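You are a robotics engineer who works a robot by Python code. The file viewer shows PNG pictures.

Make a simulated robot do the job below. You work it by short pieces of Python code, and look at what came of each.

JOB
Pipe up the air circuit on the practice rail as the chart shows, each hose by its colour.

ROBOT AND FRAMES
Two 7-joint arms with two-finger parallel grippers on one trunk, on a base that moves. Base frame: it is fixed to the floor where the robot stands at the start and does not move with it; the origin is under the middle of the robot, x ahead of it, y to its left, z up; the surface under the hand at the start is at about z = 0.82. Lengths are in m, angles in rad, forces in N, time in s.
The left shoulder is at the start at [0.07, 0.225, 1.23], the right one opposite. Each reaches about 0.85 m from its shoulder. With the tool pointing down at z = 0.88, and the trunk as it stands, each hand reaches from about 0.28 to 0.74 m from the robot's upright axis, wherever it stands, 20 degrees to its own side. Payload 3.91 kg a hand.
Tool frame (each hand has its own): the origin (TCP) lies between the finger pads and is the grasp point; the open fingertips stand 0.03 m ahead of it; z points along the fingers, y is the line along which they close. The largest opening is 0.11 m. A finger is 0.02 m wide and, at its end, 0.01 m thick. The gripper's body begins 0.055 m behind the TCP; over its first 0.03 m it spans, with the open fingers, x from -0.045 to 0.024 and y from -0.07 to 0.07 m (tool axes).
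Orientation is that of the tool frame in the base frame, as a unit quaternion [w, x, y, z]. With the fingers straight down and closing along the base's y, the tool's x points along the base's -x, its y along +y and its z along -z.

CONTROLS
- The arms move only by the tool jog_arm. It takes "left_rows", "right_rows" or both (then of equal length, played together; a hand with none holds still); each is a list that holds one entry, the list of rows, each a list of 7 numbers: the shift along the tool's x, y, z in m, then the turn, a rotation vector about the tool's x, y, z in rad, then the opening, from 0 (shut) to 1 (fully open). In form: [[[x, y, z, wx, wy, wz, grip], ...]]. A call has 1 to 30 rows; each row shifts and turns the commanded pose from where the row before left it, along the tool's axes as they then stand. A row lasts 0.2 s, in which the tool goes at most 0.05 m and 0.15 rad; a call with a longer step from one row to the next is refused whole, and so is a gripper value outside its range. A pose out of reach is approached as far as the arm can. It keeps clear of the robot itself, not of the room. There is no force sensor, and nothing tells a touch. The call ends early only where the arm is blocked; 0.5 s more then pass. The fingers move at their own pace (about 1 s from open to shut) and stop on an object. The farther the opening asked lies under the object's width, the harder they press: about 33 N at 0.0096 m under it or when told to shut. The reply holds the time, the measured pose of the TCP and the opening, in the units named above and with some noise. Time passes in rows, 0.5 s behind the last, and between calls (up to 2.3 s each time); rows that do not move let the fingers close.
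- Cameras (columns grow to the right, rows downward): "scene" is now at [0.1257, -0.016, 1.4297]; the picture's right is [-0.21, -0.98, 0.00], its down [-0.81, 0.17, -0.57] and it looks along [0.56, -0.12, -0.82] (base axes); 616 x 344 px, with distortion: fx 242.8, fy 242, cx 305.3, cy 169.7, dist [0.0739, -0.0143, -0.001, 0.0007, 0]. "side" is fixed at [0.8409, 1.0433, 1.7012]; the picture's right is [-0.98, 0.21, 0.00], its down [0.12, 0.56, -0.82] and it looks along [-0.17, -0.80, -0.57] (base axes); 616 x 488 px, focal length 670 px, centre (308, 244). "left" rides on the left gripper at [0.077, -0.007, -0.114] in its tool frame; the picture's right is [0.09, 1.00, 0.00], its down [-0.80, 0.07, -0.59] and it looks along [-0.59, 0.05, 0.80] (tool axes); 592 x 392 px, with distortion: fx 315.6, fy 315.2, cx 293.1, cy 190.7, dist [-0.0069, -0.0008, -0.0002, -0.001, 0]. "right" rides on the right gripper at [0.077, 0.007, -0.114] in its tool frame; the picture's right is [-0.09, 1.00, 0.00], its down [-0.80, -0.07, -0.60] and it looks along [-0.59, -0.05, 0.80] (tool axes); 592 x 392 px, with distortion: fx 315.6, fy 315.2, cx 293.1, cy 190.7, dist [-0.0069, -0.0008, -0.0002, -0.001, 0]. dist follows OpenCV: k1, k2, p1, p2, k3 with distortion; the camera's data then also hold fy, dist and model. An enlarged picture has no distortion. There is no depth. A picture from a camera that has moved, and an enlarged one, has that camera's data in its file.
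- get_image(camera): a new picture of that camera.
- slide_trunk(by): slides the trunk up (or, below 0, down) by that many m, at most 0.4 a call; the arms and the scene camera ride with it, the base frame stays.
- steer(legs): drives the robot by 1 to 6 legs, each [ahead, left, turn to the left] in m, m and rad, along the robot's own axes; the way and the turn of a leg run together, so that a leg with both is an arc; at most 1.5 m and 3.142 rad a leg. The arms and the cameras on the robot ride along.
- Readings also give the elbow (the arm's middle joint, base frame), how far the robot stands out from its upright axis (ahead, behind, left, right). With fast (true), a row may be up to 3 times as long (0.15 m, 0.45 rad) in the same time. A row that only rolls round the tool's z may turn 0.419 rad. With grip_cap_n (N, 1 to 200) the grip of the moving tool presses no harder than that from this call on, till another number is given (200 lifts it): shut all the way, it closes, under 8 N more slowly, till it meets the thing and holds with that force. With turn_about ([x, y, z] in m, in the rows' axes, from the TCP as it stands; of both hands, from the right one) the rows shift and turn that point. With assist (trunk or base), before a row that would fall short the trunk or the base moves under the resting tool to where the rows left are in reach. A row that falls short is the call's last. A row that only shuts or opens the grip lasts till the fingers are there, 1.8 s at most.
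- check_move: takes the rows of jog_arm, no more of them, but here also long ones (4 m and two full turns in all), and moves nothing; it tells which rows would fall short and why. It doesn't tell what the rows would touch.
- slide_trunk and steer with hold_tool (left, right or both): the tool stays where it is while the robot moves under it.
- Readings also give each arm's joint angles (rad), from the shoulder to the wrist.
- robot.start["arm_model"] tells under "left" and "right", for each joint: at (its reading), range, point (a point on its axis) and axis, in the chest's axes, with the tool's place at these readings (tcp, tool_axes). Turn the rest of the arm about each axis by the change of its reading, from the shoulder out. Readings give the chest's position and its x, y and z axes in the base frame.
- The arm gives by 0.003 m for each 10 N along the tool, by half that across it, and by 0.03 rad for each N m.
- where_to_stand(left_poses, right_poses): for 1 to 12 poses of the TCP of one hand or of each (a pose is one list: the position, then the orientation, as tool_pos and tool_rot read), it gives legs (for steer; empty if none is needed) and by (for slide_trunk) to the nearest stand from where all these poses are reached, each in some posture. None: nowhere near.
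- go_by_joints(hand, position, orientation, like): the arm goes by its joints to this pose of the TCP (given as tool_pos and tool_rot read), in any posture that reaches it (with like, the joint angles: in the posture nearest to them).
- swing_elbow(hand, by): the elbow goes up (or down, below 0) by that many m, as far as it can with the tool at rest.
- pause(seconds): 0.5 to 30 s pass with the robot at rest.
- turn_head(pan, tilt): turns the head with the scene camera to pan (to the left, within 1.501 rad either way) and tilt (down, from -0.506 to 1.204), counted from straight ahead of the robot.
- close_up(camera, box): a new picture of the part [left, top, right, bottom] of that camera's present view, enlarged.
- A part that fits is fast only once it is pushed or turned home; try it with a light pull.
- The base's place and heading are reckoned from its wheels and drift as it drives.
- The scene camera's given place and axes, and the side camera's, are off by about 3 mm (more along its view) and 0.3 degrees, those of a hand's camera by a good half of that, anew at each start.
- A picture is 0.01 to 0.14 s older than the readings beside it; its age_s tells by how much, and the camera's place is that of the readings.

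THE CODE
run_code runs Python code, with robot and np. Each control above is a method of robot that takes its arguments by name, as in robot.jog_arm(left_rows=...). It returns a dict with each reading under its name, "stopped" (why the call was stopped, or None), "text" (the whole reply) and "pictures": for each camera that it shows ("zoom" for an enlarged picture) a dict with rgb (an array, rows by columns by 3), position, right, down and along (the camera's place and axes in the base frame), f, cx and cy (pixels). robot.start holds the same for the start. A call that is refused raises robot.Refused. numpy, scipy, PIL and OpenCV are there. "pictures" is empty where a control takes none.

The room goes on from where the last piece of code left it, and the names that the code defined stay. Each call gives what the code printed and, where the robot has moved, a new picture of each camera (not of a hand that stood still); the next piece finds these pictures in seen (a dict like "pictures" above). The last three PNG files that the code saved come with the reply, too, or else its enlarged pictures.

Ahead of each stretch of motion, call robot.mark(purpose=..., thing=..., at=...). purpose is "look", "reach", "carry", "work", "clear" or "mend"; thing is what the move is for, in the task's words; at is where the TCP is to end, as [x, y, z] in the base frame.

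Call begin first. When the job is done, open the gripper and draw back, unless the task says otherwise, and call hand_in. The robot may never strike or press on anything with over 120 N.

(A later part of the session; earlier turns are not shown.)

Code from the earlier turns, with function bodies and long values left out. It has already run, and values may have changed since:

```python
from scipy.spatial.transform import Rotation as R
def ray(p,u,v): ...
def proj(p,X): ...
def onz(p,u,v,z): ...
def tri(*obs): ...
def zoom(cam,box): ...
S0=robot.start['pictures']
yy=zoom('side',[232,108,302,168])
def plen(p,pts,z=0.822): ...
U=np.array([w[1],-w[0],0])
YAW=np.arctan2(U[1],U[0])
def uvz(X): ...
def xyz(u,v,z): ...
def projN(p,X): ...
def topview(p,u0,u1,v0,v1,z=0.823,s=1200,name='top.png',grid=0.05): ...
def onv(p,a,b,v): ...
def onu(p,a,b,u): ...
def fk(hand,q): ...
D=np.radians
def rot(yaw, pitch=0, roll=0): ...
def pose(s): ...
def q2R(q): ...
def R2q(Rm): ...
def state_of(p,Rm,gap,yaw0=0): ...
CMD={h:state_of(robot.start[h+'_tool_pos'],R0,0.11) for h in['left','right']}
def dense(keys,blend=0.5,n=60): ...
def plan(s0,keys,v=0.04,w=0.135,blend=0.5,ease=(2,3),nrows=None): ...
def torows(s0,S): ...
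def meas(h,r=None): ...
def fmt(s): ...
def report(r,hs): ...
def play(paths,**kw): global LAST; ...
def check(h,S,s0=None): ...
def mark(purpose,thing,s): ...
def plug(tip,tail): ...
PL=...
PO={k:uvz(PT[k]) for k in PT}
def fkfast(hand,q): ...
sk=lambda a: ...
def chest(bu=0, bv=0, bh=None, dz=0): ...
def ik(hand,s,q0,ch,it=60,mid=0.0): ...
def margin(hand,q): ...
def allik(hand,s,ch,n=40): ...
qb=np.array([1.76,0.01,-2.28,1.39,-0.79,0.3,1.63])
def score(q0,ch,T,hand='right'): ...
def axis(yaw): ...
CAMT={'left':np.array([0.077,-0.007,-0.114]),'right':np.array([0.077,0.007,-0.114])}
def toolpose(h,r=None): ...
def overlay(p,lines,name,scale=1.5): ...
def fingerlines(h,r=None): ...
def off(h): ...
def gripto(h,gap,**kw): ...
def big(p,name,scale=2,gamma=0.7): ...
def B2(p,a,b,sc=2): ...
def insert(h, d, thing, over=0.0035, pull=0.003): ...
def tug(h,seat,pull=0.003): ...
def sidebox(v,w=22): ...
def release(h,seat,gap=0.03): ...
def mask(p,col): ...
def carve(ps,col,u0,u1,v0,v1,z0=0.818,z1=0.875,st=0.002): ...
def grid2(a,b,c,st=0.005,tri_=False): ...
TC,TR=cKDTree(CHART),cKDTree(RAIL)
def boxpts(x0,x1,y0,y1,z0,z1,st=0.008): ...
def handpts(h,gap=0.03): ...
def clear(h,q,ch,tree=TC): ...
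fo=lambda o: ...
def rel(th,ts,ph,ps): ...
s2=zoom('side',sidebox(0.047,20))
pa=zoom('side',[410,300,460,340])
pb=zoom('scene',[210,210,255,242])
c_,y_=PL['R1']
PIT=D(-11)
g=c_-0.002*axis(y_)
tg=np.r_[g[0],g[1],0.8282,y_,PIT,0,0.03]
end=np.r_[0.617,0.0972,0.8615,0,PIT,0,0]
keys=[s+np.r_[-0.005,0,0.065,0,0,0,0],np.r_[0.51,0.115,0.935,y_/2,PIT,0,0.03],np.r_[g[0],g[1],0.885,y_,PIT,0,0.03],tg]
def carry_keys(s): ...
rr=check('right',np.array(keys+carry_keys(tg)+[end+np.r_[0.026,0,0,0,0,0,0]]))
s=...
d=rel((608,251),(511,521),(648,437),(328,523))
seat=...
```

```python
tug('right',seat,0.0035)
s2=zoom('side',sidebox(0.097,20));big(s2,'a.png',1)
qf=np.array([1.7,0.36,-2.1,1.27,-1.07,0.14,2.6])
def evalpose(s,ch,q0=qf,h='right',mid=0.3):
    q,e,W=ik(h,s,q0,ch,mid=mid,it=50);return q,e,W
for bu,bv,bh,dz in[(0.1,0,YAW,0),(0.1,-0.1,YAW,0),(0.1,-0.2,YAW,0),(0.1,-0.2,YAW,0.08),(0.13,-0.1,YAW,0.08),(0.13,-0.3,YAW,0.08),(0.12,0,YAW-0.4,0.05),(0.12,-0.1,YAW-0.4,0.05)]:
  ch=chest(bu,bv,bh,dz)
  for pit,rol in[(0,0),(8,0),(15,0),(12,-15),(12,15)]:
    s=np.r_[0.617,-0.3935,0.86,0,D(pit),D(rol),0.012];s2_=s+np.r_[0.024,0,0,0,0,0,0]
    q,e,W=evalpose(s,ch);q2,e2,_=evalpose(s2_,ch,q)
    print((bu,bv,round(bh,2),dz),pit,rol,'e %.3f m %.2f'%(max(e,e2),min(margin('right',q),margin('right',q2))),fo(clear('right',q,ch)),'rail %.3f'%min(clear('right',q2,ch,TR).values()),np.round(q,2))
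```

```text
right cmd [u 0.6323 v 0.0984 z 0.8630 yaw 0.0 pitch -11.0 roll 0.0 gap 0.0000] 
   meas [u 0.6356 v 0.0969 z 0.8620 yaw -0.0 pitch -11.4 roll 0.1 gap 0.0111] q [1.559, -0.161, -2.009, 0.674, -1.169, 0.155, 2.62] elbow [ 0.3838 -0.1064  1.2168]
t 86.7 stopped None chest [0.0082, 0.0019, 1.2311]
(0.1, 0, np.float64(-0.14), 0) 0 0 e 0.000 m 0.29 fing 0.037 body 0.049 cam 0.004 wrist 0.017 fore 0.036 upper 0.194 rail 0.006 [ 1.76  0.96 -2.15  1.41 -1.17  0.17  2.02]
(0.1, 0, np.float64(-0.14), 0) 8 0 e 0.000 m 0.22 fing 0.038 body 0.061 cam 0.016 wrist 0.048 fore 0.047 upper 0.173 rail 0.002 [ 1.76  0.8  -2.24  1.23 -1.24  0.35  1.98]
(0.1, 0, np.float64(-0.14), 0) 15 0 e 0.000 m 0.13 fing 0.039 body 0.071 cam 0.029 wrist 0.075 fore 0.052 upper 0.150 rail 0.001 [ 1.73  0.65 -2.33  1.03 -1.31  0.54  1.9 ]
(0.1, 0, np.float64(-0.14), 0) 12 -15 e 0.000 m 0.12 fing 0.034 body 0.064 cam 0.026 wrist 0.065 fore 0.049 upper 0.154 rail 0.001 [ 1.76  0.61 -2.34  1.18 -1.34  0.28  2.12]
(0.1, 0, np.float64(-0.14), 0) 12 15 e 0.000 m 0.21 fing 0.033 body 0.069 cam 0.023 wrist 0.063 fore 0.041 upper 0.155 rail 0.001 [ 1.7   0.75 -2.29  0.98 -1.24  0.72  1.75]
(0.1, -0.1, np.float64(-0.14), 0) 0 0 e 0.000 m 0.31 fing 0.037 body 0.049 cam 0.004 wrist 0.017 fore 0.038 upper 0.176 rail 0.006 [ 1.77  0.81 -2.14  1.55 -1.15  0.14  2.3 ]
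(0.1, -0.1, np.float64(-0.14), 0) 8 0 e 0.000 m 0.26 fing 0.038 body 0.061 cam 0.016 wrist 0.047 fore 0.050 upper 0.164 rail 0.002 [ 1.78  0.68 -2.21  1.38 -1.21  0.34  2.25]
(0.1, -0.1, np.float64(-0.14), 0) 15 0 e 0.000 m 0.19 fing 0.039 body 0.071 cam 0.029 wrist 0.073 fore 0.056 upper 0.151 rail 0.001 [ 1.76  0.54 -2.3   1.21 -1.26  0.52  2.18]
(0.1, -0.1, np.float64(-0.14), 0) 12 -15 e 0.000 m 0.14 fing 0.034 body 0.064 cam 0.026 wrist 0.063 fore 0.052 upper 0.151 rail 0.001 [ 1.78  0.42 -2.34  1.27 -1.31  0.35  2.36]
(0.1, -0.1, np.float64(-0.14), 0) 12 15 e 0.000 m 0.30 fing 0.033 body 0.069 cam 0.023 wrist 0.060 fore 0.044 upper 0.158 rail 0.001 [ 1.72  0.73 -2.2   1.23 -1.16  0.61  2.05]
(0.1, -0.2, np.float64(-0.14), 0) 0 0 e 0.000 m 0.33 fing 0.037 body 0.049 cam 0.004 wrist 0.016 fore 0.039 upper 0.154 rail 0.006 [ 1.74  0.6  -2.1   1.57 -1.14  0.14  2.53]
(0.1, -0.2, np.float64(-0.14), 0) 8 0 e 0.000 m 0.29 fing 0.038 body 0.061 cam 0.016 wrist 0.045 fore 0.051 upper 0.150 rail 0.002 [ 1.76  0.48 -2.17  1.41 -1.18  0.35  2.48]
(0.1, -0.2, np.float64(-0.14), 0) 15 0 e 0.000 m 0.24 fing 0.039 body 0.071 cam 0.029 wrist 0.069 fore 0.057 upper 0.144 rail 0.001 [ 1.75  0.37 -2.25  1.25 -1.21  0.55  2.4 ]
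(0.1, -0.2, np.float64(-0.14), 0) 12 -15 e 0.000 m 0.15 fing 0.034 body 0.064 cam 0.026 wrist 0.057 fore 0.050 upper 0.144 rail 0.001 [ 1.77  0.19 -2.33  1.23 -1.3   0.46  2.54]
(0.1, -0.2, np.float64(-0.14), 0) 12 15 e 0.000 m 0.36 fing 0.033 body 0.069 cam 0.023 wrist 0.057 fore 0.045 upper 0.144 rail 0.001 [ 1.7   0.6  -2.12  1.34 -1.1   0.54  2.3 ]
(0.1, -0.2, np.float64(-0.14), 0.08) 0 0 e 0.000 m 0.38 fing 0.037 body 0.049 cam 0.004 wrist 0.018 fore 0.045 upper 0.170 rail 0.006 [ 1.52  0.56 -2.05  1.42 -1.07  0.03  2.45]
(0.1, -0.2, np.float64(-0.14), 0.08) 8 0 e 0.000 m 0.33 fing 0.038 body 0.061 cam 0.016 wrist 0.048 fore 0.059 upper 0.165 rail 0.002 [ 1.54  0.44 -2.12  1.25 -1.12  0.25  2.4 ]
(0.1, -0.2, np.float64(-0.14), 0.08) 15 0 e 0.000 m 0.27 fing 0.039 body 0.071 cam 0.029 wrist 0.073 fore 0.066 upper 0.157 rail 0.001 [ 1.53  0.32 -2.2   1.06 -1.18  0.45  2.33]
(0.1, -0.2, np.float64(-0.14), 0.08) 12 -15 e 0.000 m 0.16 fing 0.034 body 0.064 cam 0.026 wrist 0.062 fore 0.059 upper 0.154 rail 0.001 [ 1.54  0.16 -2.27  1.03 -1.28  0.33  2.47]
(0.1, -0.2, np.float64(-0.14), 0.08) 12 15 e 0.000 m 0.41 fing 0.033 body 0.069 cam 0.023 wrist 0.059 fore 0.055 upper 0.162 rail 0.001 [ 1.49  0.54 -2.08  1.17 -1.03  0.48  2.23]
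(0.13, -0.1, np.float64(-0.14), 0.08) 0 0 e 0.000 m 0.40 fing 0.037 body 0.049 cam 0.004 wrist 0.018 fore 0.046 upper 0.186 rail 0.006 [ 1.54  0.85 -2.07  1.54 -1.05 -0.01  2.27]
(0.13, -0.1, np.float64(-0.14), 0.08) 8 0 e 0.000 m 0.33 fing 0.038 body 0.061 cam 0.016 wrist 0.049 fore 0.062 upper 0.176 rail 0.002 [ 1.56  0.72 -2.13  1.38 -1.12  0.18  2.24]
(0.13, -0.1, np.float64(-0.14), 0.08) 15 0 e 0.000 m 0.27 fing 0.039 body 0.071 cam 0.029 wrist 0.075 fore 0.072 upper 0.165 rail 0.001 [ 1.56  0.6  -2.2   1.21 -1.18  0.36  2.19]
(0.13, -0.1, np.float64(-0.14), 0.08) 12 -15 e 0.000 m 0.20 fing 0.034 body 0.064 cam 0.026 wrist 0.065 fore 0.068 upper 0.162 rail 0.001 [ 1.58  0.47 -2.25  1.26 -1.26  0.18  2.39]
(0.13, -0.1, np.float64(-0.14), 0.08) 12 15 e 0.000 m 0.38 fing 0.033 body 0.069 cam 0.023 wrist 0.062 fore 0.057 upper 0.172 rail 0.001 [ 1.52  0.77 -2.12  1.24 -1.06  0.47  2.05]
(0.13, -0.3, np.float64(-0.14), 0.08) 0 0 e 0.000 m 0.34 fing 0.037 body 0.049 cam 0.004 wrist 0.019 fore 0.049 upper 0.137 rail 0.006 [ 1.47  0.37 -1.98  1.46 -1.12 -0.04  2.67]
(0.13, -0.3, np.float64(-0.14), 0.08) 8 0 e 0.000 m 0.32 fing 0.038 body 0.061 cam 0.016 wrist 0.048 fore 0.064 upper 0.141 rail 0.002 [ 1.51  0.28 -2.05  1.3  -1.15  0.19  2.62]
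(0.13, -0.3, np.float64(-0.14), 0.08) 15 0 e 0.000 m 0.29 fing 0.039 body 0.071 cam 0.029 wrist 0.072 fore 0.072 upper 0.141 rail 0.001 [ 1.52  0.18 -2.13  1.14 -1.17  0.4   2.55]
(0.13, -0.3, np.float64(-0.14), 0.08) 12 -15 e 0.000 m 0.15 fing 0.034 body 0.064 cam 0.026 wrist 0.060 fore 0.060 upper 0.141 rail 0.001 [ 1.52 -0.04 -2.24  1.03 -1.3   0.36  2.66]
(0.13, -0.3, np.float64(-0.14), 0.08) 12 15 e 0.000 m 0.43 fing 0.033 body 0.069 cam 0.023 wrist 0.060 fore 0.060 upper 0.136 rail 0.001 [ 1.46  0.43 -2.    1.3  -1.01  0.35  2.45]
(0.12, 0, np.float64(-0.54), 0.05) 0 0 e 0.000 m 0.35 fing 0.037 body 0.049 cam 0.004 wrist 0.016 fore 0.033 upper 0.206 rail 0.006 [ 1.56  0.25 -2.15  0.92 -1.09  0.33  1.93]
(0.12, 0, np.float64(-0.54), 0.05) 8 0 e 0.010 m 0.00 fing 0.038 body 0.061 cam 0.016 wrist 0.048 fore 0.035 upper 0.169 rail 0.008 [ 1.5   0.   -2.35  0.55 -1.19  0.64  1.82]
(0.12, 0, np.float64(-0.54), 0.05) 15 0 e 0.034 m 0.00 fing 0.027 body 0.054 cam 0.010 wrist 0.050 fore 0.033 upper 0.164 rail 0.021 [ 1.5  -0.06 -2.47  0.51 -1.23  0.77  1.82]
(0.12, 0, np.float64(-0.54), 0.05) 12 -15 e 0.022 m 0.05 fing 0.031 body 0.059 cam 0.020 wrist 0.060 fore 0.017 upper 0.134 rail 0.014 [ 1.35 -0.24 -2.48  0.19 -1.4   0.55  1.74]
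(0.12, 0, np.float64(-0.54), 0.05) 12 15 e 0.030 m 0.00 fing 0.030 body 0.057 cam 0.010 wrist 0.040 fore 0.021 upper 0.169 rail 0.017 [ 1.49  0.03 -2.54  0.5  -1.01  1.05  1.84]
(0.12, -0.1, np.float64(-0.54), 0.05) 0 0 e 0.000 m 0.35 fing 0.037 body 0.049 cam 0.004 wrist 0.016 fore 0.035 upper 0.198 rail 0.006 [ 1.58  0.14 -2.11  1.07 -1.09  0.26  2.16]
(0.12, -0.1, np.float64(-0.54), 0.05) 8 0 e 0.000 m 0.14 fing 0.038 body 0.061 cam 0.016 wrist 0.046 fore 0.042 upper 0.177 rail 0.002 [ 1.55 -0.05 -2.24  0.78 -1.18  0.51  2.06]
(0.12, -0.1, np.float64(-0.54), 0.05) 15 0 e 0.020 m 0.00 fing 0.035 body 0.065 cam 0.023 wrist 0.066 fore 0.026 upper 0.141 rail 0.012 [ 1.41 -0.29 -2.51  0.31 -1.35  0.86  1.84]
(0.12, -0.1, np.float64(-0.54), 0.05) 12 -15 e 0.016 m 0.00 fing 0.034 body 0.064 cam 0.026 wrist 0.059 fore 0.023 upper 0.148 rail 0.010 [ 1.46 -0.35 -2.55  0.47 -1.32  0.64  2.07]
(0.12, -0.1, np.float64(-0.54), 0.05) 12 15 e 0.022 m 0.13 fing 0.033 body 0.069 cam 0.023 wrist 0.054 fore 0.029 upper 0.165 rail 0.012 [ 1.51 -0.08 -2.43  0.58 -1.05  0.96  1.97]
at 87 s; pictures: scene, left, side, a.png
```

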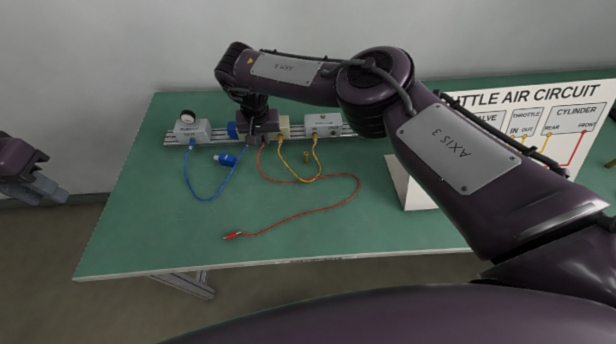

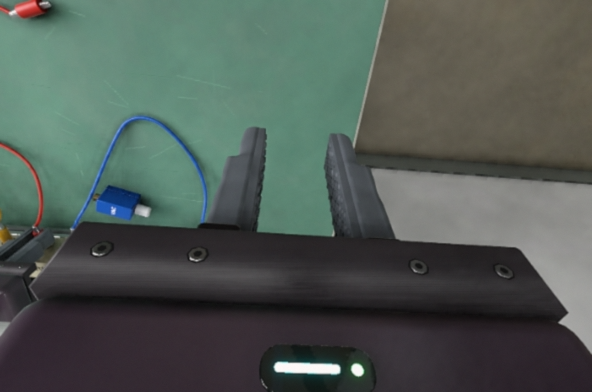

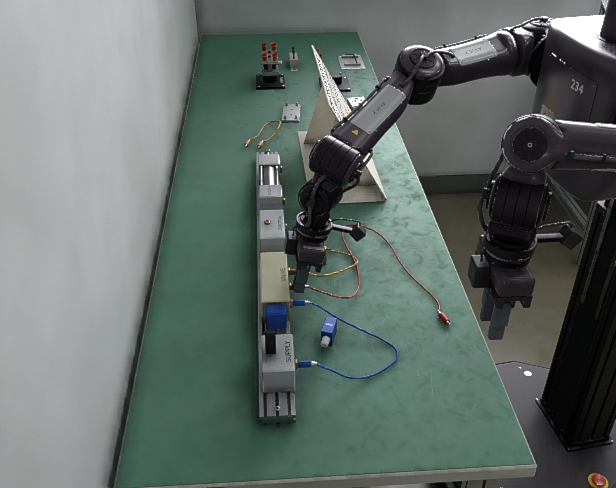

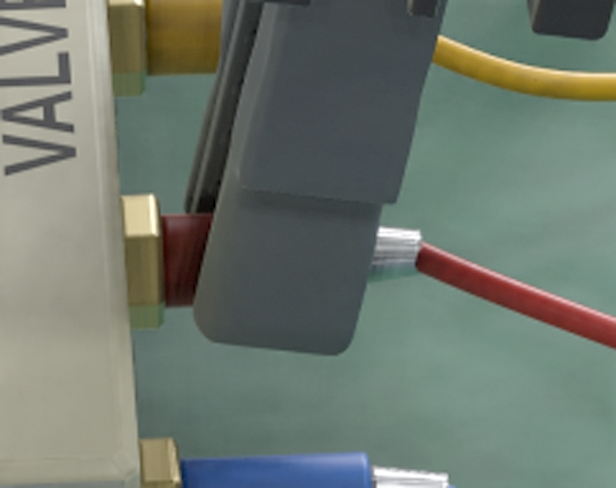

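```python
sg=zoom('side',[290,195,390,275])
p,Rm=toolpose('right')
cy=0.007;al=np.array([-0.59,0,0.8]);dn=np.array([-0.8,0,-0.59])
def boxl(f):
    import itertools
    C={k:f(*k) for k in itertools.product((0,1),repeat=3)}
    return [([p+Rm@C[a],p+Rm@C[b]],(255,255,0)) for a in C for b in C if a<b and sum(x!=y for x,y in zip(a,b))==1]
L=boxl(lambda i,j,k:CAMT['right']+(-0.016,0.016)[i]*dn+(-0.016,0.016)[j]*np.array([0,1.,0])+(-0.03,0.002)[k]*al)
L+=boxl(lambda i,j,k:np.array([(-0.025,0.025)[i],(-0.07,0.07)[j],(-0.105,-0.055)[k]]))
overlay(sg,L,'a.png')
y2n=plug(onz(yy,237,324,0.826),onz(yy,273,270,0.826));y2f=plug(onz(yy,131,312,0.826),onz(yy,170,260,0.826));print(y2n,y2f,np.degrees([y2n[1],y2f[1]]))
T2=dict(FRONT=[.641,-.3935,.86,0,D(11),0,.012],Yf2=[*y2f[0],y2f[1],D(-6),0,.03],up=[.70,-.60,1.22,D(60),D(-6),0,.012],up2=[.66,-.15,1.22,D(10),D(-6),0,.012],up3=[.40,-.08,1.15,D(0),D(-6),0,.012],REAR=[.641,-.234,.86,0,D(-4),0,.012],OUT=[.641,-.121,.86,0,D(-6),0,.012],pick=[.38,-.06,.826,D(150),D(-6),0,.012])
for bu,bv,bh in[(0.10,-0.18,0),(0.12,-0.2,0),(0.10,-0.25,0),(0.13,-0.2,YAW),(0.14,-0.15,YAW)]:
  for dz in(0,0.08,0.16):
    ch=chest(bu,bv,bh,dz);o=score(qf,ch,T2)
    print(bu,bv,round(bh,2),dz,' '.join('%s %.2f'%(k,v[0]) for k,v in o.items()),'| fore',' '.join('%.3f'%min(clear('right',o[k][1],ch)[j] for j in('fore','wrist','cam')) for k in('FRONT','Yf2','REAR')))
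```

```text
(array([ 0.7045, -0.6061,  0.826 ]), np.float64(1.2611939789460633)) (array([ 0.7415, -0.6174,  0.826 ]), np.float64(1.241687185289142)) [72.2611 71.1434]
0.1 -0.18 0 0 FRONT 0.25 Yf2 0.30 up -0.07 up2 0.21 up3 -0.10 REAR 0.23 OUT 0.16 pick 0.32 | fore 0.042 0.031 0.039
0.1 -0.18 0 0.08 FRONT 0.32 Yf2 0.12 up -0.02 up2 0.24 up3 -0.13 REAR 0.34 OUT 0.28 pick 0.32 | fore 0.042 0.031 0.040
0.1 -0.18 0 0.16 FRONT 0.40 Yf2 -0.03 up 0.01 up2 0.25 up3 -0.13 REAR 0.46 OUT 0.41 pick 0.31 | fore 0.042 0.039 0.040
0.12 -0.2 0 0 FRONT 0.26 Yf2 0.38 up -0.07 up2 0.23 up3 -0.11 REAR 0.16 OUT 0.11 pick 0.25 | fore 0.042 0.042 0.039
0.12 -0.2 0 0.08 FRONT 0.33 Yf2 0.37 up -0.02 up2 0.24 up3 -0.14 REAR 0.28 OUT 0.24 pick 0.25 | fore 0.042 0.055 0.040
0.12 -0.2 0 0.16 FRONT 0.41 Yf2 0.00 up 0.01 up2 0.20 up3 -0.15 REAR 0.41 OUT 0.38 pick 0.25 | fore 0.042 0.032 0.040
0.1 -0.25 0 0 FRONT 0.27 Yf2 0.38 up -0.04 up2 0.12 up3 -0.09 REAR 0.18 OUT 0.17 pick 0.13 | fore 0.042 0.040 0.038
0.1 -0.25 0 0.08 FRONT 0.32 Yf2 0.36 up -0.01 up2 0.23 up3 -0.11 REAR 0.30 OUT 0.24 pick 0.14 | fore 0.042 0.052 0.040
0.1 -0.25 0 0.16 FRONT 0.39 Yf2 -0.00 up 0.07 up2 0.23 up3 -0.12 REAR 0.42 OUT 0.05 pick 0.12 | fore 0.042 0.033 0.040
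0.13 -0.2 -0.14 0 FRONT 0.28 Yf2 0.34 up -0.04 up2 0.18 up3 -0.10 REAR 0.20 OUT 0.17 pick 0.13 | fore 0.042 0.037 0.039
0.13 -0.2 -0.14 0.08 FRONT 0.32 Yf2 0.26 up 0.00 up2 0.26 up3 -0.12 REAR 0.32 OUT 0.25 pick 0.16 | fore 0.042 0.044 0.040
0.13 -0.2 -0.14 0.16 FRONT 0.38 Yf2 -0.02 up 0.10 up2 0.24 up3 -0.13 REAR 0.43 OUT 0.17 pick 0.15 | fore 0.042 0.042 0.040
0.14 -0.15 -0.14 0 FRONT 0.26 Yf2 0.30 up -0.05 up2 0.26 up3 -0.11 REAR 0.23 OUT 0.14 pick 0.25 | fore 0.042 0.033 0.039
0.14 -0.15 -0.14 0.08 FRONT 0.32 Yf2 0.11 up -0.01 up2 0.27 up3 -0.14 REAR 0.34 OUT 0.27 pick 0.26 | fore 0.042 0.034 0.040
0.14 -0.15 -0.14 0.16 FRONT 0.40 Yf2 -0.03 up 0.05 up2 0.24 up3 -0.14 REAR 0.46 OUT 0.38 pick 0.27 | fore 0.042 0.041 0.040
at 87 s; pictures: a.png
```

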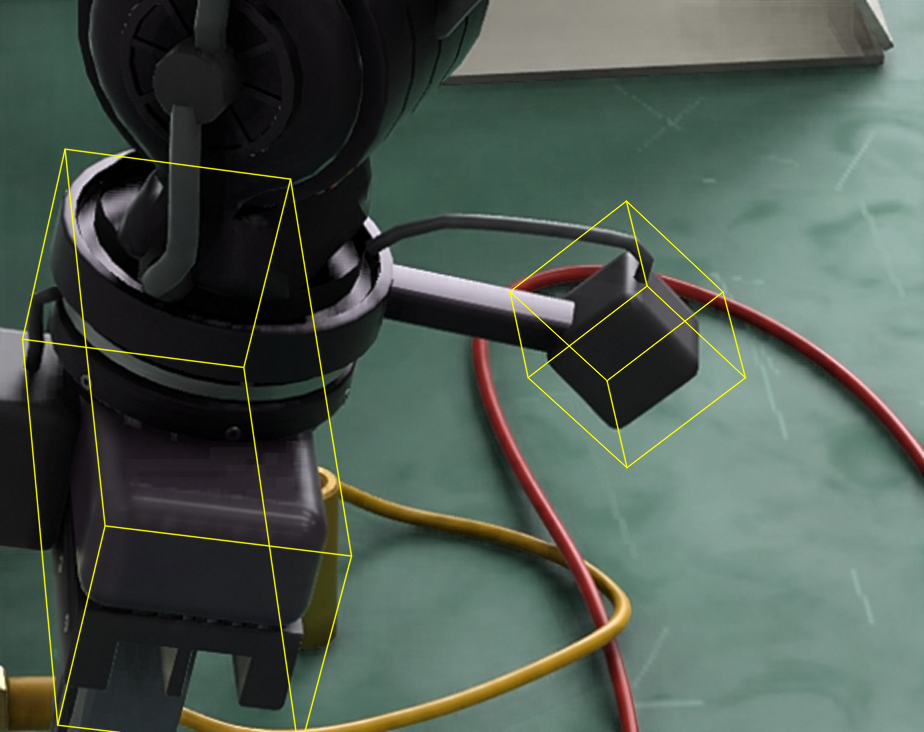

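```python
T2.update(up=[.71,-.60,1.22,D(55),D(-45),0,.012],up2=[.68,-.15,1.22,D(10),D(-45),0,.012],up3=[.44,-.08,1.15,D(0),D(-55),0,.012])
for dz in (0,0.06):
    ch=chest(0.12,-0.2,0,dz);o=score(qf,ch,T2)
    for k,v in o.items():print(dz,k,'%.2f'%v[0],np.round(v[1],2),fo(clear('right',v[1],ch)))
ch=chest(0.12,-0.2,0,0.06)
PF=D(11)
s0=np.r_[0.49,-0.10,0.90,D(20),PF,0,0]
keysF=[np.r_[0.60,-0.17,0.915,D(0),PF+D(4),0,0],np.r_[0.64,-0.24,0.915,0,PF+D(5),0,0],np.r_[0.635,-0.385,0.912,0,PF+D(5),0,0],np.r_[0.617,-0.3935,0.895,0,PF+D(2),0,0],np.r_[0.618,-0.3935,0.861,0,PF,0,0]]
S=plan(s0,keysF,v=0.02);q=qf
for s in S:
    q,e,W=ik('right',s,q,ch,mid=0.3,it=30);p,Rm=pose(s)
    tip=uvz(xyz(*s[:3])+rot(s[3],s[4]-PF)@np.array([-0.025,0,0]))
    print(s[:3],'%.3f'%e,fo(clear('right',q,ch)),'rail %.3f'%min(clear('right',q,ch,TR).values()),'tip %.3f'%TR.query(tip)[0])
```

```text
0 FRONT 0.26 [ 1.78  0.67 -2.2   1.48 -1.21  0.36  2.47] fing 0.055 body 0.088 cam 0.042 wrist 0.081 fore 0.072 upper 0.132
0 Yf2 0.38 [ 1.58  0.85 -2.18  0.83 -1.04  0.49  0.57] fing 0.123 body 0.106 cam 0.155 wrist 0.123 fore 0.042 upper 0.100
0 up 0.00 [ 2.65  1.23 -2.32  1.14 -1.46  0.8   0.75] fing 0.182 body 0.181 cam 0.169 wrist 0.208 fore 0.262 upper 0.267
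0 up2 0.02 [ 2.35  0.35 -1.76  1.8  -1.35 -0.05  2.98] fing 0.206 body 0.192 cam 0.185 wrist 0.214 fore 0.304 upper 0.264
0 up3 -0.21 [ 2.81 -0.33 -1.72  1.56 -1.47  0.57  3.  ] fing 0.268 body 0.303 cam 0.350 wrist 0.345 fore 0.418 upper 0.292
0 REAR 0.16 [ 1.64  0.44 -1.93  1.57 -1.22 -0.01  2.84] fing 0.057 body 0.086 cam 0.040 wrist 0.039 fore 0.051 upper 0.097
0 OUT 0.11 [ 1.55  0.11 -1.82  1.28 -1.3  -0.05  2.89] fing 0.139 body 0.131 cam 0.148 wrist 0.121 fore 0.056 upper 0.072
0 pick 0.25 [ 1.65 -0.15 -2.02  1.79 -1.02  0.03  1.01] fing 0.188 body 0.151 cam 0.136 wrist 0.179 fore 0.097 upper 0.101
0.06 FRONT 0.31 [ 1.6   0.65 -2.14  1.36 -1.16  0.28  2.43] fing 0.055 body 0.088 cam 0.042 wrist 0.083 fore 0.080 upper 0.147
0.06 Yf2 0.38 [ 1.41  0.76 -2.18  0.68 -0.91  0.54  0.59] fing 0.123 body 0.106 cam 0.155 wrist 0.121 fore 0.053 upper 0.113
0.06 up 0.06 [ 2.44  1.38 -2.12  1.25 -1.41  0.68  0.76] fing 0.182 body 0.181 cam 0.169 wrist 0.208 fore 0.272 upper 0.284
0.06 up2 0.00 [ 2.08  0.38 -1.63  1.85 -1.46 -0.28  3.  ] fing 0.206 body 0.192 cam 0.185 wrist 0.214 fore 0.302 upper 0.271
0.06 up3 -0.09 [ 0.79  0.14 -1.33  2.29 -0.27 -2.01  1.63] fing 0.200 body 0.188 cam 0.271 wrist 0.212 fore 0.044 upper 0.029
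0.06 REAR 0.25 [ 1.47  0.42 -1.9   1.46 -1.17 -0.11  2.76] fing 0.057 body 0.086 cam 0.040 wrist 0.040 fore 0.056 upper 0.111
0.06 OUT 0.21 [ 1.39  0.08 -1.8   1.17 -1.24 -0.17  2.8 ] fing 0.139 body 0.131 cam 0.148 wrist 0.121 fore 0.063 upper 0.088
0.06 pick 0.25 [ 1.45 -0.15 -2.06  1.65 -1.02 -0.09  0.87] fing 0.188 body 0.151 cam 0.136 wrist 0.179 fore 0.097 upper 0.102
[ 0.4955 -0.1035  0.9007] 0.000 fing 0.151 body 0.106 cam 0.161 wrist 0.139 fore 0.118 upper 0.145 rail 0.123 tip 0.138
[ 0.5064 -0.1104  0.9022] 0.000 fing 0.146 body 0.100 cam 0.153 wrist 0.131 fore 0.116 upper 0.147 rail 0.116 tip 0.127
[ 0.5228 -0.1208  0.9045] 0.000 fing 0.138 body 0.092 cam 0.142 wrist 0.120 fore 0.113 upper 0.149 rail 0.106 tip 0.111
[ 0.5391 -0.1313  0.9067] 0.000 fing 0.133 body 0.085 cam 0.131 wrist 0.112 fore 0.112 upper 0.151 rail 0.097 tip 0.095
[ 0.5554 -0.1418  0.9089] 0.000 fing 0.129 body 0.080 cam 0.120 wrist 0.106 fore 0.111 upper 0.153 rail 0.089 tip 0.079
[ 0.5712 -0.1532  0.9109] 0.000 fing 0.125 body 0.078 cam 0.110 wrist 0.102 fore 0.111 upper 0.155 rail 0.076 tip 0.064
[ 0.5863 -0.1655  0.9126] 0.000 fing 0.117 body 0.078 cam 0.099 wrist 0.098 fore 0.111 upper 0.157 rail 0.062 tip 0.050
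[ 0.6004 -0.1791  0.914 ] 0.000 fing 0.111 body 0.081 cam 0.087 wrist 0.096 fore 0.113 upper 0.160 rail 0.050 tip 0.038
[ 0.613  -0.1942  0.9148] 0.000 fing 0.105 body 0.087 cam 0.074 wrist 0.095 fore 0.115 upper 0.163 rail 0.039 tip 0.029
[ 0.6232 -0.2111  0.915 ] 0.000 fing 0.100 body 0.096 cam 0.059 wrist 0.095 fore 0.116 upper 0.166 rail 0.030 tip 0.024
[ 0.6301 -0.2297  0.9149] 0.000 fing 0.097 body 0.102 cam 0.044 wrist 0.093 fore 0.118 upper 0.169 rail 0.025 tip 0.022
[ 0.6343 -0.2492  0.9146] 0.000 fing 0.097 body 0.106 cam 0.032 wrist 0.092 fore 0.119 upper 0.171 rail 0.021 tip 0.022
[ 0.6367 -0.2689  0.9143] 0.000 fing 0.097 body 0.108 cam 0.029 wrist 0.092 fore 0.120 upper 0.173 rail 0.020 tip 0.021
[ 0.6377 -0.2888  0.914 ] 0.000 fing 0.086 body 0.107 cam 0.029 wrist 0.093 fore 0.121 upper 0.176 rail 0.019 tip 0.021
[ 0.6376 -0.3086  0.9136] 0.000 fing 0.078 body 0.107 cam 0.029 wrist 0.092 fore 0.121 upper 0.178 rail 0.018 tip 0.021
[ 0.6368 -0.3285  0.9131] 0.000 fing 0.073 body 0.106 cam 0.028 wrist 0.092 fore 0.121 upper 0.179 rail 0.018 tip 0.020
[ 0.6355 -0.3483  0.9121] 0.000 fing 0.072 body 0.104 cam 0.026 wrist 0.090 fore 0.119 upper 0.181 rail 0.019 tip 0.019
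[ 0.6334 -0.368   0.9102] 0.000 fing 0.069 body 0.101 cam 0.023 wrist 0.088 fore 0.117 upper 0.181 rail 0.019 tip 0.017
[ 0.6285 -0.3866  0.9058] 0.000 fing 0.063 body 0.094 cam 0.016 wrist 0.082 fore 0.111 upper 0.180 rail 0.021 tip 0.014
[ 0.6188 -0.3927  0.8908] 0.000 fing 0.050 body 0.078 cam 0.011 wrist 0.069 fore 0.094 upper 0.172 rail 0.027 tip 0.014
[ 0.6176 -0.3935  0.876 ] 0.000 fing 0.045 body 0.071 cam 0.016 wrist 0.063 fore 0.082 upper 0.162 rail 0.026 tip 0.015
[ 0.6179 -0.3935  0.866 ] 0.000 fing 0.043 body 0.068 cam 0.020 wrist 0.061 fore 0.074 upper 0.155 rail 0.024 tip 0.014
[ 0.618  -0.3935  0.861 ] 0.000 fing 0.040 body 0.066 cam 0.022 wrist 0.060 fore 0.071 upper 0.151 rail 0.023 tip 0.014
at 87 s; pictures: none, as the robot has not moved
```

```python
c_,y_=PL['R2']
g=c_-0.003*axis(y_);tg=np.r_[g[0],g[1],0.8280,y_,PF,0,0.03]
s=seat.copy();s[6]=0.028
keys=[s+np.r_[-0.005,0,0.065,0,0,0,0],np.r_[0.49,0.125,0.935,y_/2,0,0,0.03],np.r_[g[0],g[1],0.885,y_,PF,0,0.03],tg]
rr=check('right',np.array(keys+[np.r_[0.372,0.09,0.84,D(25),PF,0,0]]))
if 'every row' in rr['text']:
    mark('clear','red hose, first plug',keys[0])
    release('right',seat,0.028)
    S=plan(CMD['right'],keys,v=0.03,w=0.14,ease=(2,4))
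    mark('reach','red hose, second plug',tg)
    r=play({'right':S})
    r=gripto('right',0)
    hg=zoom('right',[235,95,355,215]);big(hg,'a.png',1.5)
    q=proj(S0['side'],xyz(*c_));sg=zoom('side',[q[0]-25,q[1]-25,q[0]+25,q[1]+15]);big(sg,'b.png',1)
```

```text
right hand would fall short: row 3, 4 (row 3: the arm would meet the robot's body; short by 0.019 m and 0.122 rad; another posture of the arm reaches the last pose; with assist the robot looks for a place from which the rows are in reach)
at 87 s; pictures: scene, side
```

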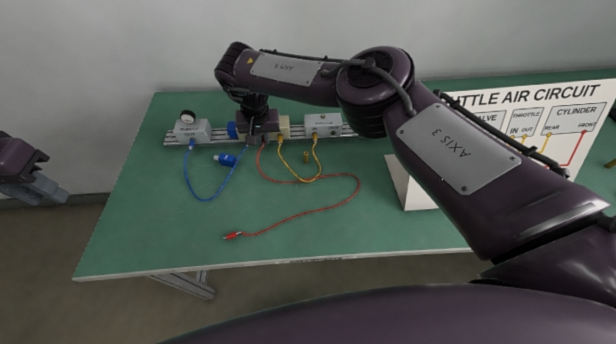

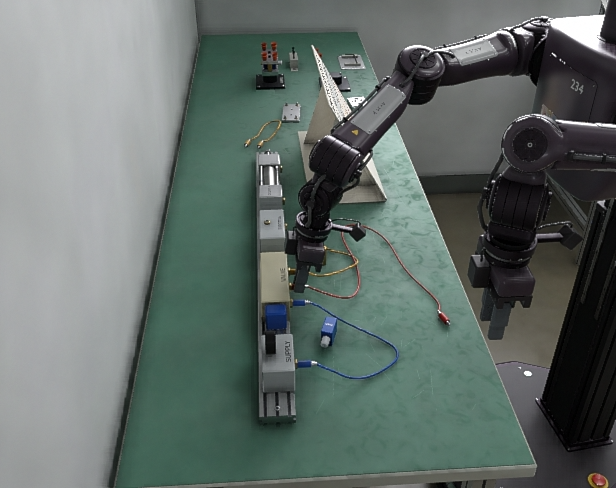

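```python
import io,contextlib
def chk(h,S):
    return robot.check_move(**{h+'_rows':[torows(CMD[h],np.array(S))]})['text']
for pit,rol in[(0,0),(3,0),(6,0),(8,0),(8,-5),(8,5),(11,5),(11,-5)]:
    tg=np.r_[g[0],g[1],0.8280,y_,D(pit),D(rol),0.03]
    keys=[s+np.r_[-0.005,0,0.065,0,0,0,0],np.r_[0.49,0.125,0.935,y_/2,D(-5),0,0.03],np.r_[g[0],g[1],0.885,y_,D(pit),D(rol),0.03],tg]
    S=plan(s,keys,v=0.03,w=0.14,ease=(2,4))
    q,e,W=ik('right',tg,qb,chest(),mid=0.3)
    print(pit,rol,len(S),np.round(q,2),chk('right',S)[:170])
```

```text
0 0 20 [ 1.64 -0.23 -2.03  1.45 -1.11  0.13  1.53] every row is in reach
3 0 20 [ 1.64 -0.28 -2.03  1.4  -1.16  0.14  1.53] every row is in reach
6 0 20 [ 1.62 -0.33 -2.03  1.34 -1.23  0.15  1.51] every row is in reach
8 0 20 [ 1.62 -0.37 -2.04  1.3  -1.26  0.16  1.51] every row is in reach
8 -5 20 [ 1.62 -0.35 -2.02  1.37 -1.26  0.05  1.57] every row is in reach
8 5 20 [ 1.62 -0.39 -2.06  1.22 -1.26  0.28  1.44] every row is in reach
11 5 20 [ 1.48 -0.4  -1.92  1.08 -1.46  0.11  1.32] right hand would fall short: row 16, 19 (row 16: the arm would meet the robot's body; short by 0.011 m and 0.052 rad; no clear posture reaches the last pose from here; it
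11 -5 20 [ 1.6  -0.4  -2.02  1.3  -1.33  0.05  1.56] right hand would fall short: row 17 (row 17: the arm would meet the robot's body; short by 0.008 m and 0.035 rad; the last pose is in reach with the trunk moved by -0.05
at 87 s; pictures: scene, side
```

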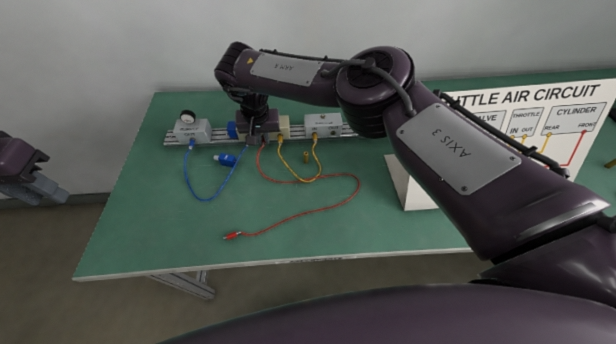

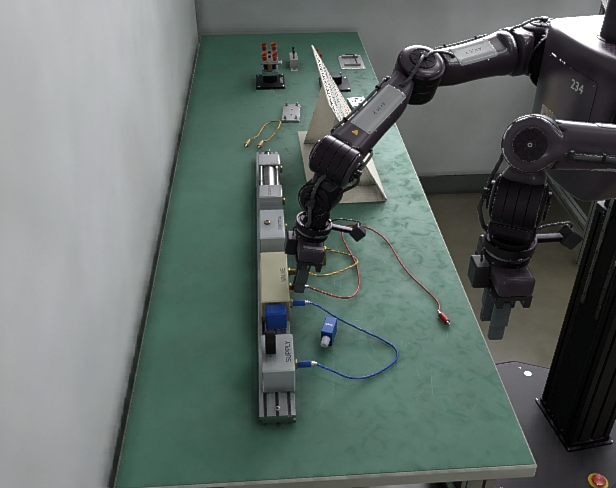

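```python
PF=D(7)
tg=np.r_[g[0],g[1],0.8273,y_,PF,0,0.03]
keys=[s+np.r_[-0.005,0,0.065,0,0,0,0],np.r_[0.49,0.125,0.935,y_/2,D(-6),0,0.03],np.r_[g[0],g[1],0.885,y_,D(4),0,0.03],tg]
mark('clear','red hose, first plug',keys[0])
release('right',seat,0.028)
S=plan(CMD['right'],keys,v=0.03,w=0.14,ease=(2,4))
mark('reach','red hose, second plug',tg)
r=play({'right':S})
m=meas('right')
if not r['stopped'] and np.abs(m[:3]-tg[:3]).max()<0.004:
    r=gripto('right',0)
hg=zoom('right',[235,95,355,215]);big(hg,'a.png',1.5)
q=proj(S0['side'],xyz(*c_));sg=zoom('side',[q[0]-25,q[1]-25,q[0]+25,q[1]+15]);big(sg,'b.png',1)
```

```text
right cmd [u 0.6348 v 0.0984 z 0.8630 yaw 0.0 pitch -11.0 roll 0.0 gap 0.0280] 
   meas [u 0.6351 v 0.0983 z 0.8624 yaw -0.0 pitch -10.8 roll -0.1 gap 0.0283] q [1.552, -0.18, -2.019, 0.632, -1.175, 0.18, 2.602] elbow [ 0.3789 -0.0997  1.2159]
t 88.0 stopped None chest [0.0072, 0.0021, 1.2299]
right cmd [u 0.3560 v 0.1705 z 0.8273 yaw 107.2 pitch 7.0 roll 0.0 gap 0.0300] 
   meas [u 0.3556 v 0.1701 z 0.8268 yaw 107.3 pitch 7.1 roll 0.0 gap 0.0292] q [1.682, -0.354, -2.072, 1.356, -1.182, 0.209, 1.548] elbow [ 0.3573 -0.0565  1.2456]
t 92.4 stopped None chest [0.0041, 0.0032, 1.2249]
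right cmd [u 0.3560 v 0.1705 z 0.8273 yaw 107.2 pitch 7.0 roll 0.0 gap 0.0000] 
   meas [u 0.3553 v 0.1701 z 0.8271 yaw 107.3 pitch 7.1 roll 0.2 gap 0.0106] q [1.682, -0.356, -2.072, 1.353, -1.183, 0.213, 1.546] elbow [ 0.3576 -0.0569  1.2487]
t 93.8 stopped None chest [0.0039, 0.0031, 1.2249]
at 94 s; pictures: scene, right, side, a.png, b.png
```

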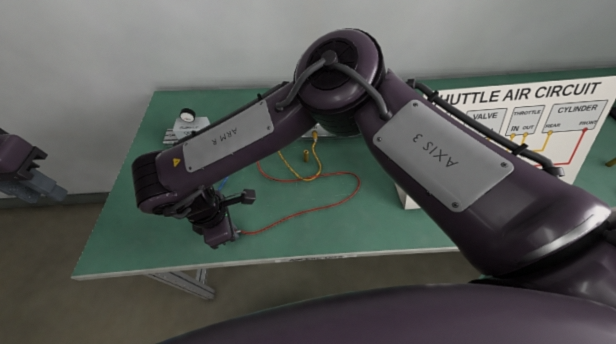

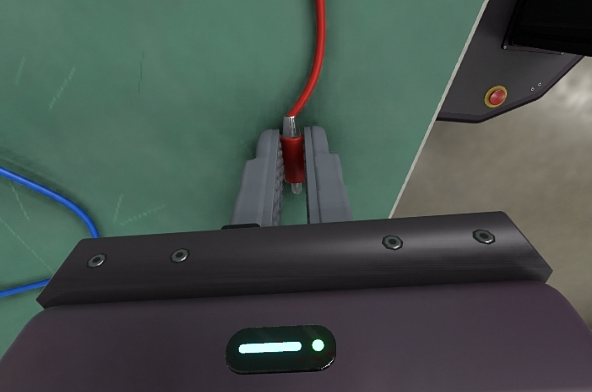

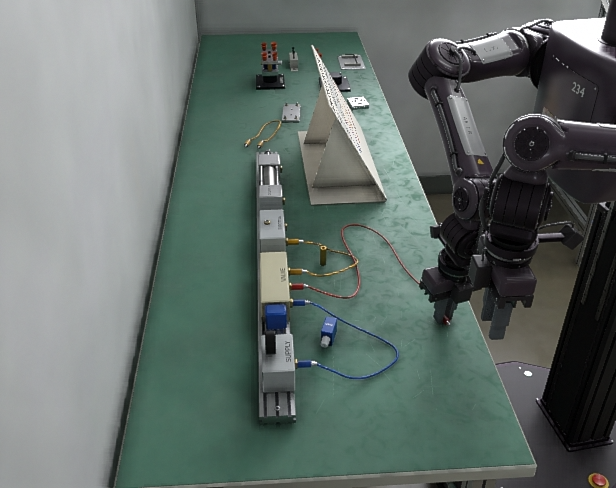

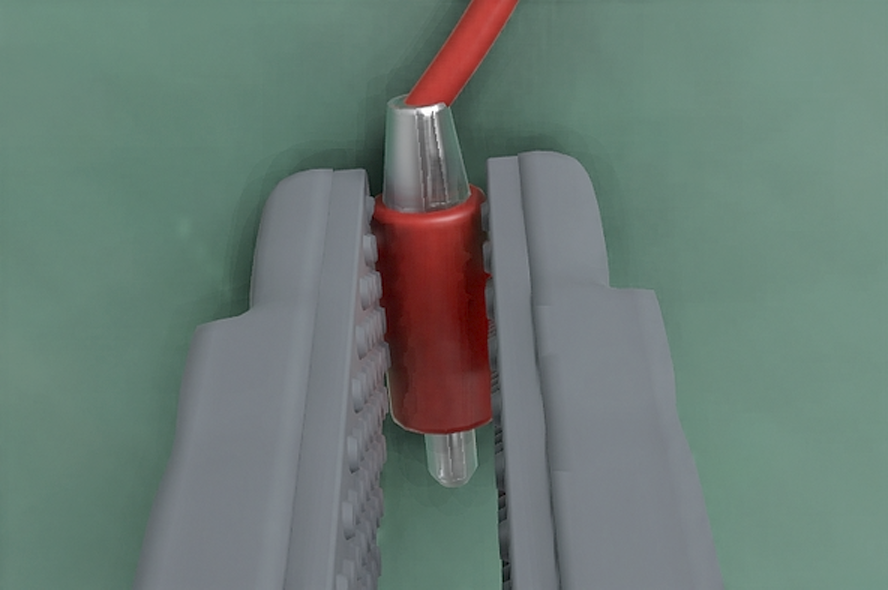

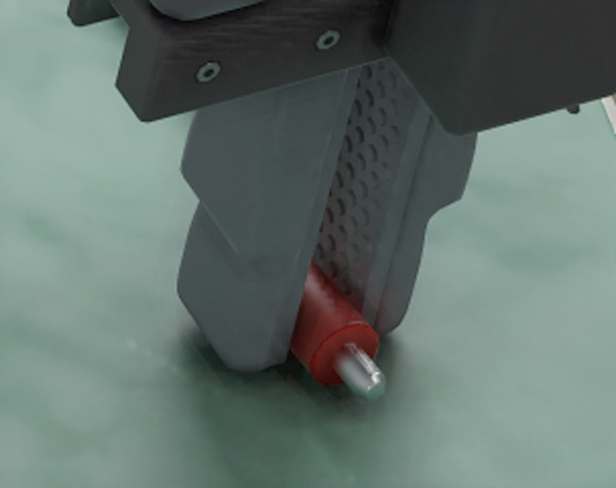

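```python
mark('carry','red hose to cylinder FRONT',np.r_[0.637,-0.3935,0.86,0,PF,0,0])
r=robot.slide_trunk(by=0.06);LAST=r;print(r['stopped'],r['chest position'])
CMD['right'][2]+=0.06;CMD['left'][2]+=0.06;report(r,['right','left'])
s=CMD['right'].copy()
S=plan(s,[np.r_[0.38,0.06,0.905,D(45),PF,0,0]],v=0.025,w=0.13)
rr=check('right',S)
if 'every row' in rr['text']:
    r=play({'right':S})
```

```text
None [0.0047, 0.0036, 1.2879]
right cmd [u 0.3560 v 0.1705 z 0.8873 yaw 107.2 pitch 7.0 roll 0.0 gap 0.0000] 
   meas [u 0.3567 v 0.1715 z 0.8867 yaw 107.3 pitch 7.1 roll 0.2 gap 0.0107] q [1.669, -0.358, -2.079, 1.344, -1.18, 0.204, 1.541] elbow [ 0.3549 -0.0559  1.3083]
left cmd [u 0.3600 v 0.4400 z 1.1000 yaw 0.0 pitch 0.0 roll 0.0 gap 0.0300] 
   meas [u 0.3673 v 0.4306 z 1.0954 yaw 0.0 pitch -0.5 roll 0.0 gap 0.0300] q [2.649, 1.115, -2.564, 1.934, -1.45, 0.377, 2.058] elbow [0.0835 0.5084 1.4078]
t 95.1 stopped None chest [0.0047, 0.0036, 1.2879]
every row is in reach
right cmd [u 0.3800 v 0.0600 z 0.9050 yaw 45.0 pitch 7.0 roll 0.0 gap 0.0000] 
   meas [u 0.3803 v 0.0600 z 0.9038 yaw 45.0 pitch 7.1 roll -0.0 gap 0.0106] q [1.649, 0.098, -1.967, 1.658, -1.253, 0.14, 2.468] elbow [ 0.3991 -0.1841  1.3011]
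t 97.8 stopped None chest [0.0054, 0.0026, 1.2854]
at 98 s; pictures: scene, right, left, side
```

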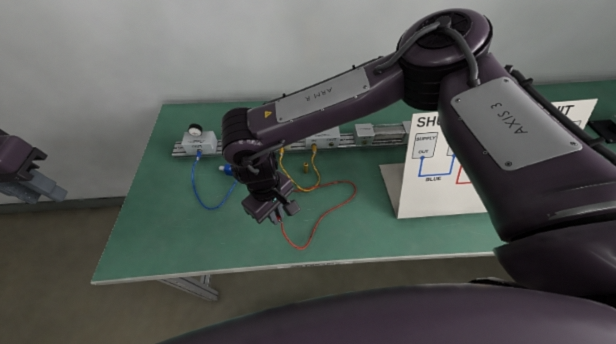

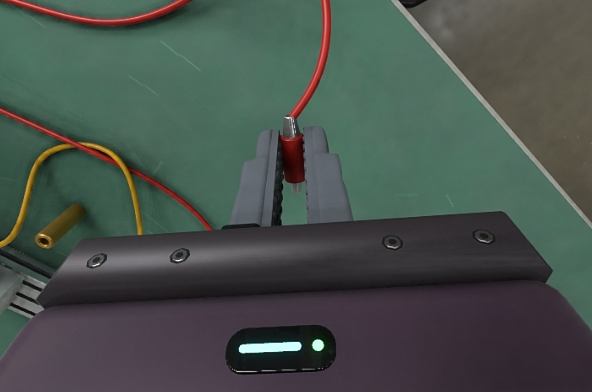

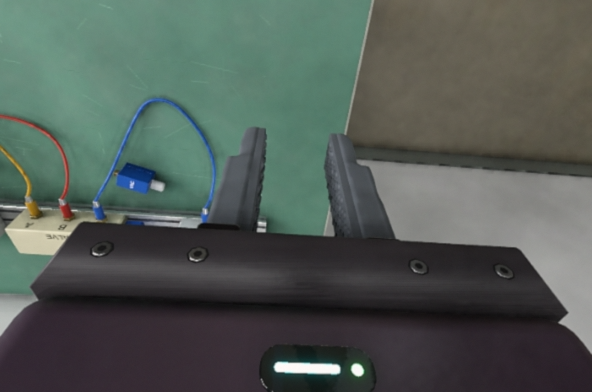

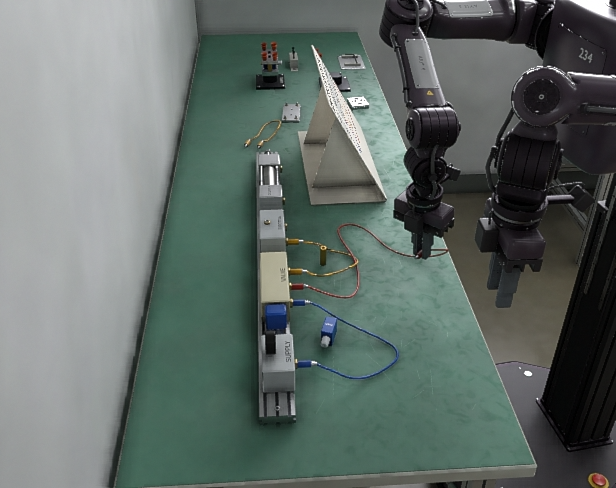

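```python
dxy=xyz(0.12,-0.2,0);b0=np.array(LAST['robot x, y, heading'])
r=robot.steer(legs=[[float(dxy[0]),float(dxy[1]),0.0]]);LAST=r;print(r['text'])
b1_=np.array(r['robot x, y, heading']);print(b0,b1_)
def rebase(h,b0,b1):
    p,Rm=pose(CMD[h]);Rz=R.from_rotvec([0,0,b1[2]-b0[2]]).as_matrix()
    p=Rz@(p-np.r_[b0[:2],0])+np.r_[b1[:2],0];CMD[h]=state_of(p,Rz@Rm,CMD[h][6],CMD[h][3])
for h in CMD:rebase(h,b0,b1_)
report(r,['right','left'])
```

```text
time_s: 100.0
left_tool_pos: [0.5112, 0.1642, 1.1221]
left_tool_rot: [0.004, 0.067, 0.998, 0.0]
left_finger_gap: 0.03
left_joint angles: [2.655, 1.114, -2.562, 1.93, -1.457, 0.384, 2.053]
left_elbow: [0.2397, 0.277, 1.4009]
right_tool_pos: [0.4772, -0.2033, 0.9282]
right_tool_rot: [-0.059, -0.319, 0.946, -0.018]
right_finger_gap: 0.0107
right_joint angles: [1.649, 0.101, -1.967, 1.658, -1.253, 0.14, 2.466]
right_elbow: [0.4555, -0.4468, 1.3026]
trunk travel left (down, up): [-0.781, 0.159]
robot x, y, heading: [0.0858, -0.2117, 0.003]
stands out: [0.475, 0.265, 0.569, 0.299]
chest position: [0.0934, -0.209, 1.2849]
chest axes: [[1.0, 0.0028, -0.0044], [-0.0028, 1.0, -0.0005], [0.0044, 0.0005, 1.0]]
head pan, tilt: [-0.208, 0.963]
[ 0.001  -0.0011 -0.002 ] [ 0.0858 -0.2117  0.003 ]
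right cmd [u 0.4923 v -0.1352 z 0.9050 yaw 45.3 pitch 7.0 roll 0.0 gap 0.0000] 
   meas [u 0.4982 v -0.1386 z 0.9039 yaw 45.1 pitch 7.1 roll 0.2 gap 0.0107] q [1.649, 0.101, -1.967, 1.658, -1.253, 0.14, 2.466] elbow [ 0.512  -0.3807  1.3026]
left cmd [u 0.4704 v 0.2447 z 1.1000 yaw 0.3 pitch 0.0 roll 0.0 gap 0.0300] 
   meas [u 0.4843 v 0.2322 z 1.0976 yaw 0.1 pitch -0.5 roll 0.0 gap 0.0300] q [2.655, 1.114, -2.562, 1.93, -1.457, 0.384, 2.053] elbow [0.1998 0.307  1.4009]
t 100.0 stopped None chest [0.0934, -0.209, 1.2849]
at 100 s; pictures: scene, right, left, side
```

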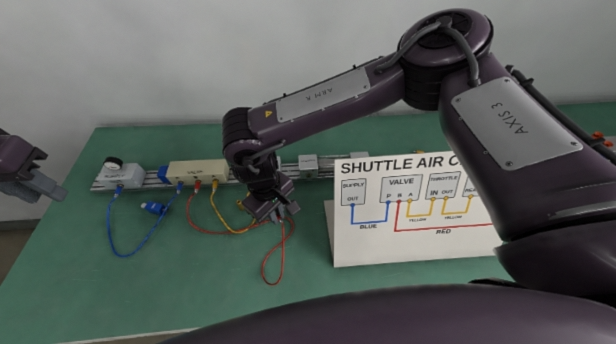

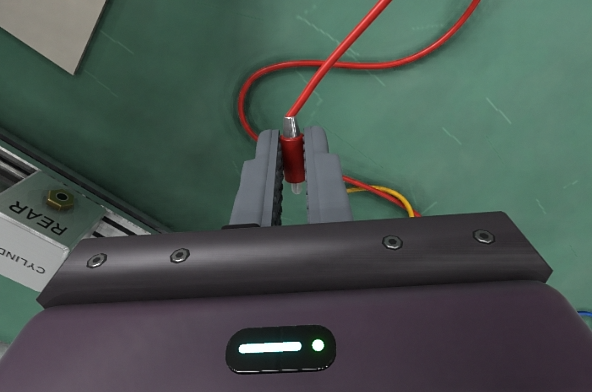

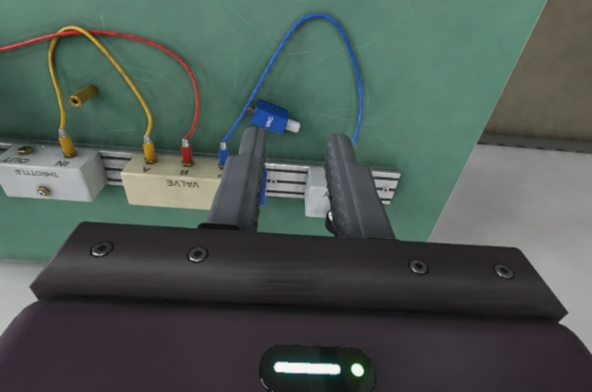

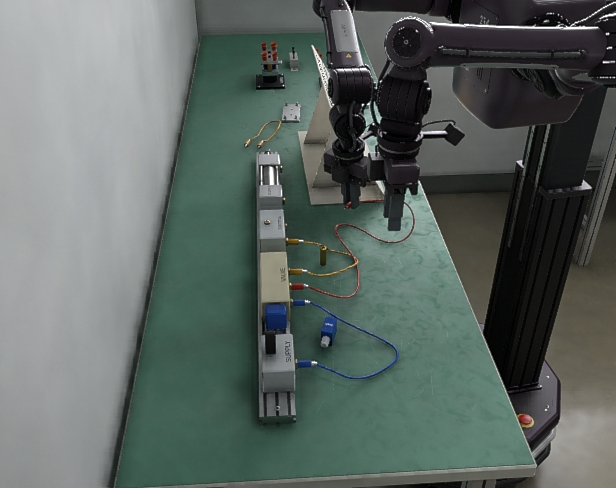

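```python
ra=zoom('right',[20,160,120,240]);la=zoom('left',[0,110,250,190]);sg=zoom('side',[325,170,415,240])
overlay(ra,[([xyz(*PO['REAR'])],(255,0,0))],'a.png')
overlay(la,[([xyz(*PO['OUT'])],(255,0,0))]+[([xyz(*PO[k]),xyz(*PO[k])-0.0345*U],(255,255,255)) for k in('IN','A','B','P')]+[([np.array([0.5654,-0.1067,0.8631])],(255,0,0))],'b.png')
overlay(sg,fingerlines('right')+fingerlines('left'),'c.png')
```

```text
at 100 s; pictures: a.png, b.png, c.png
```

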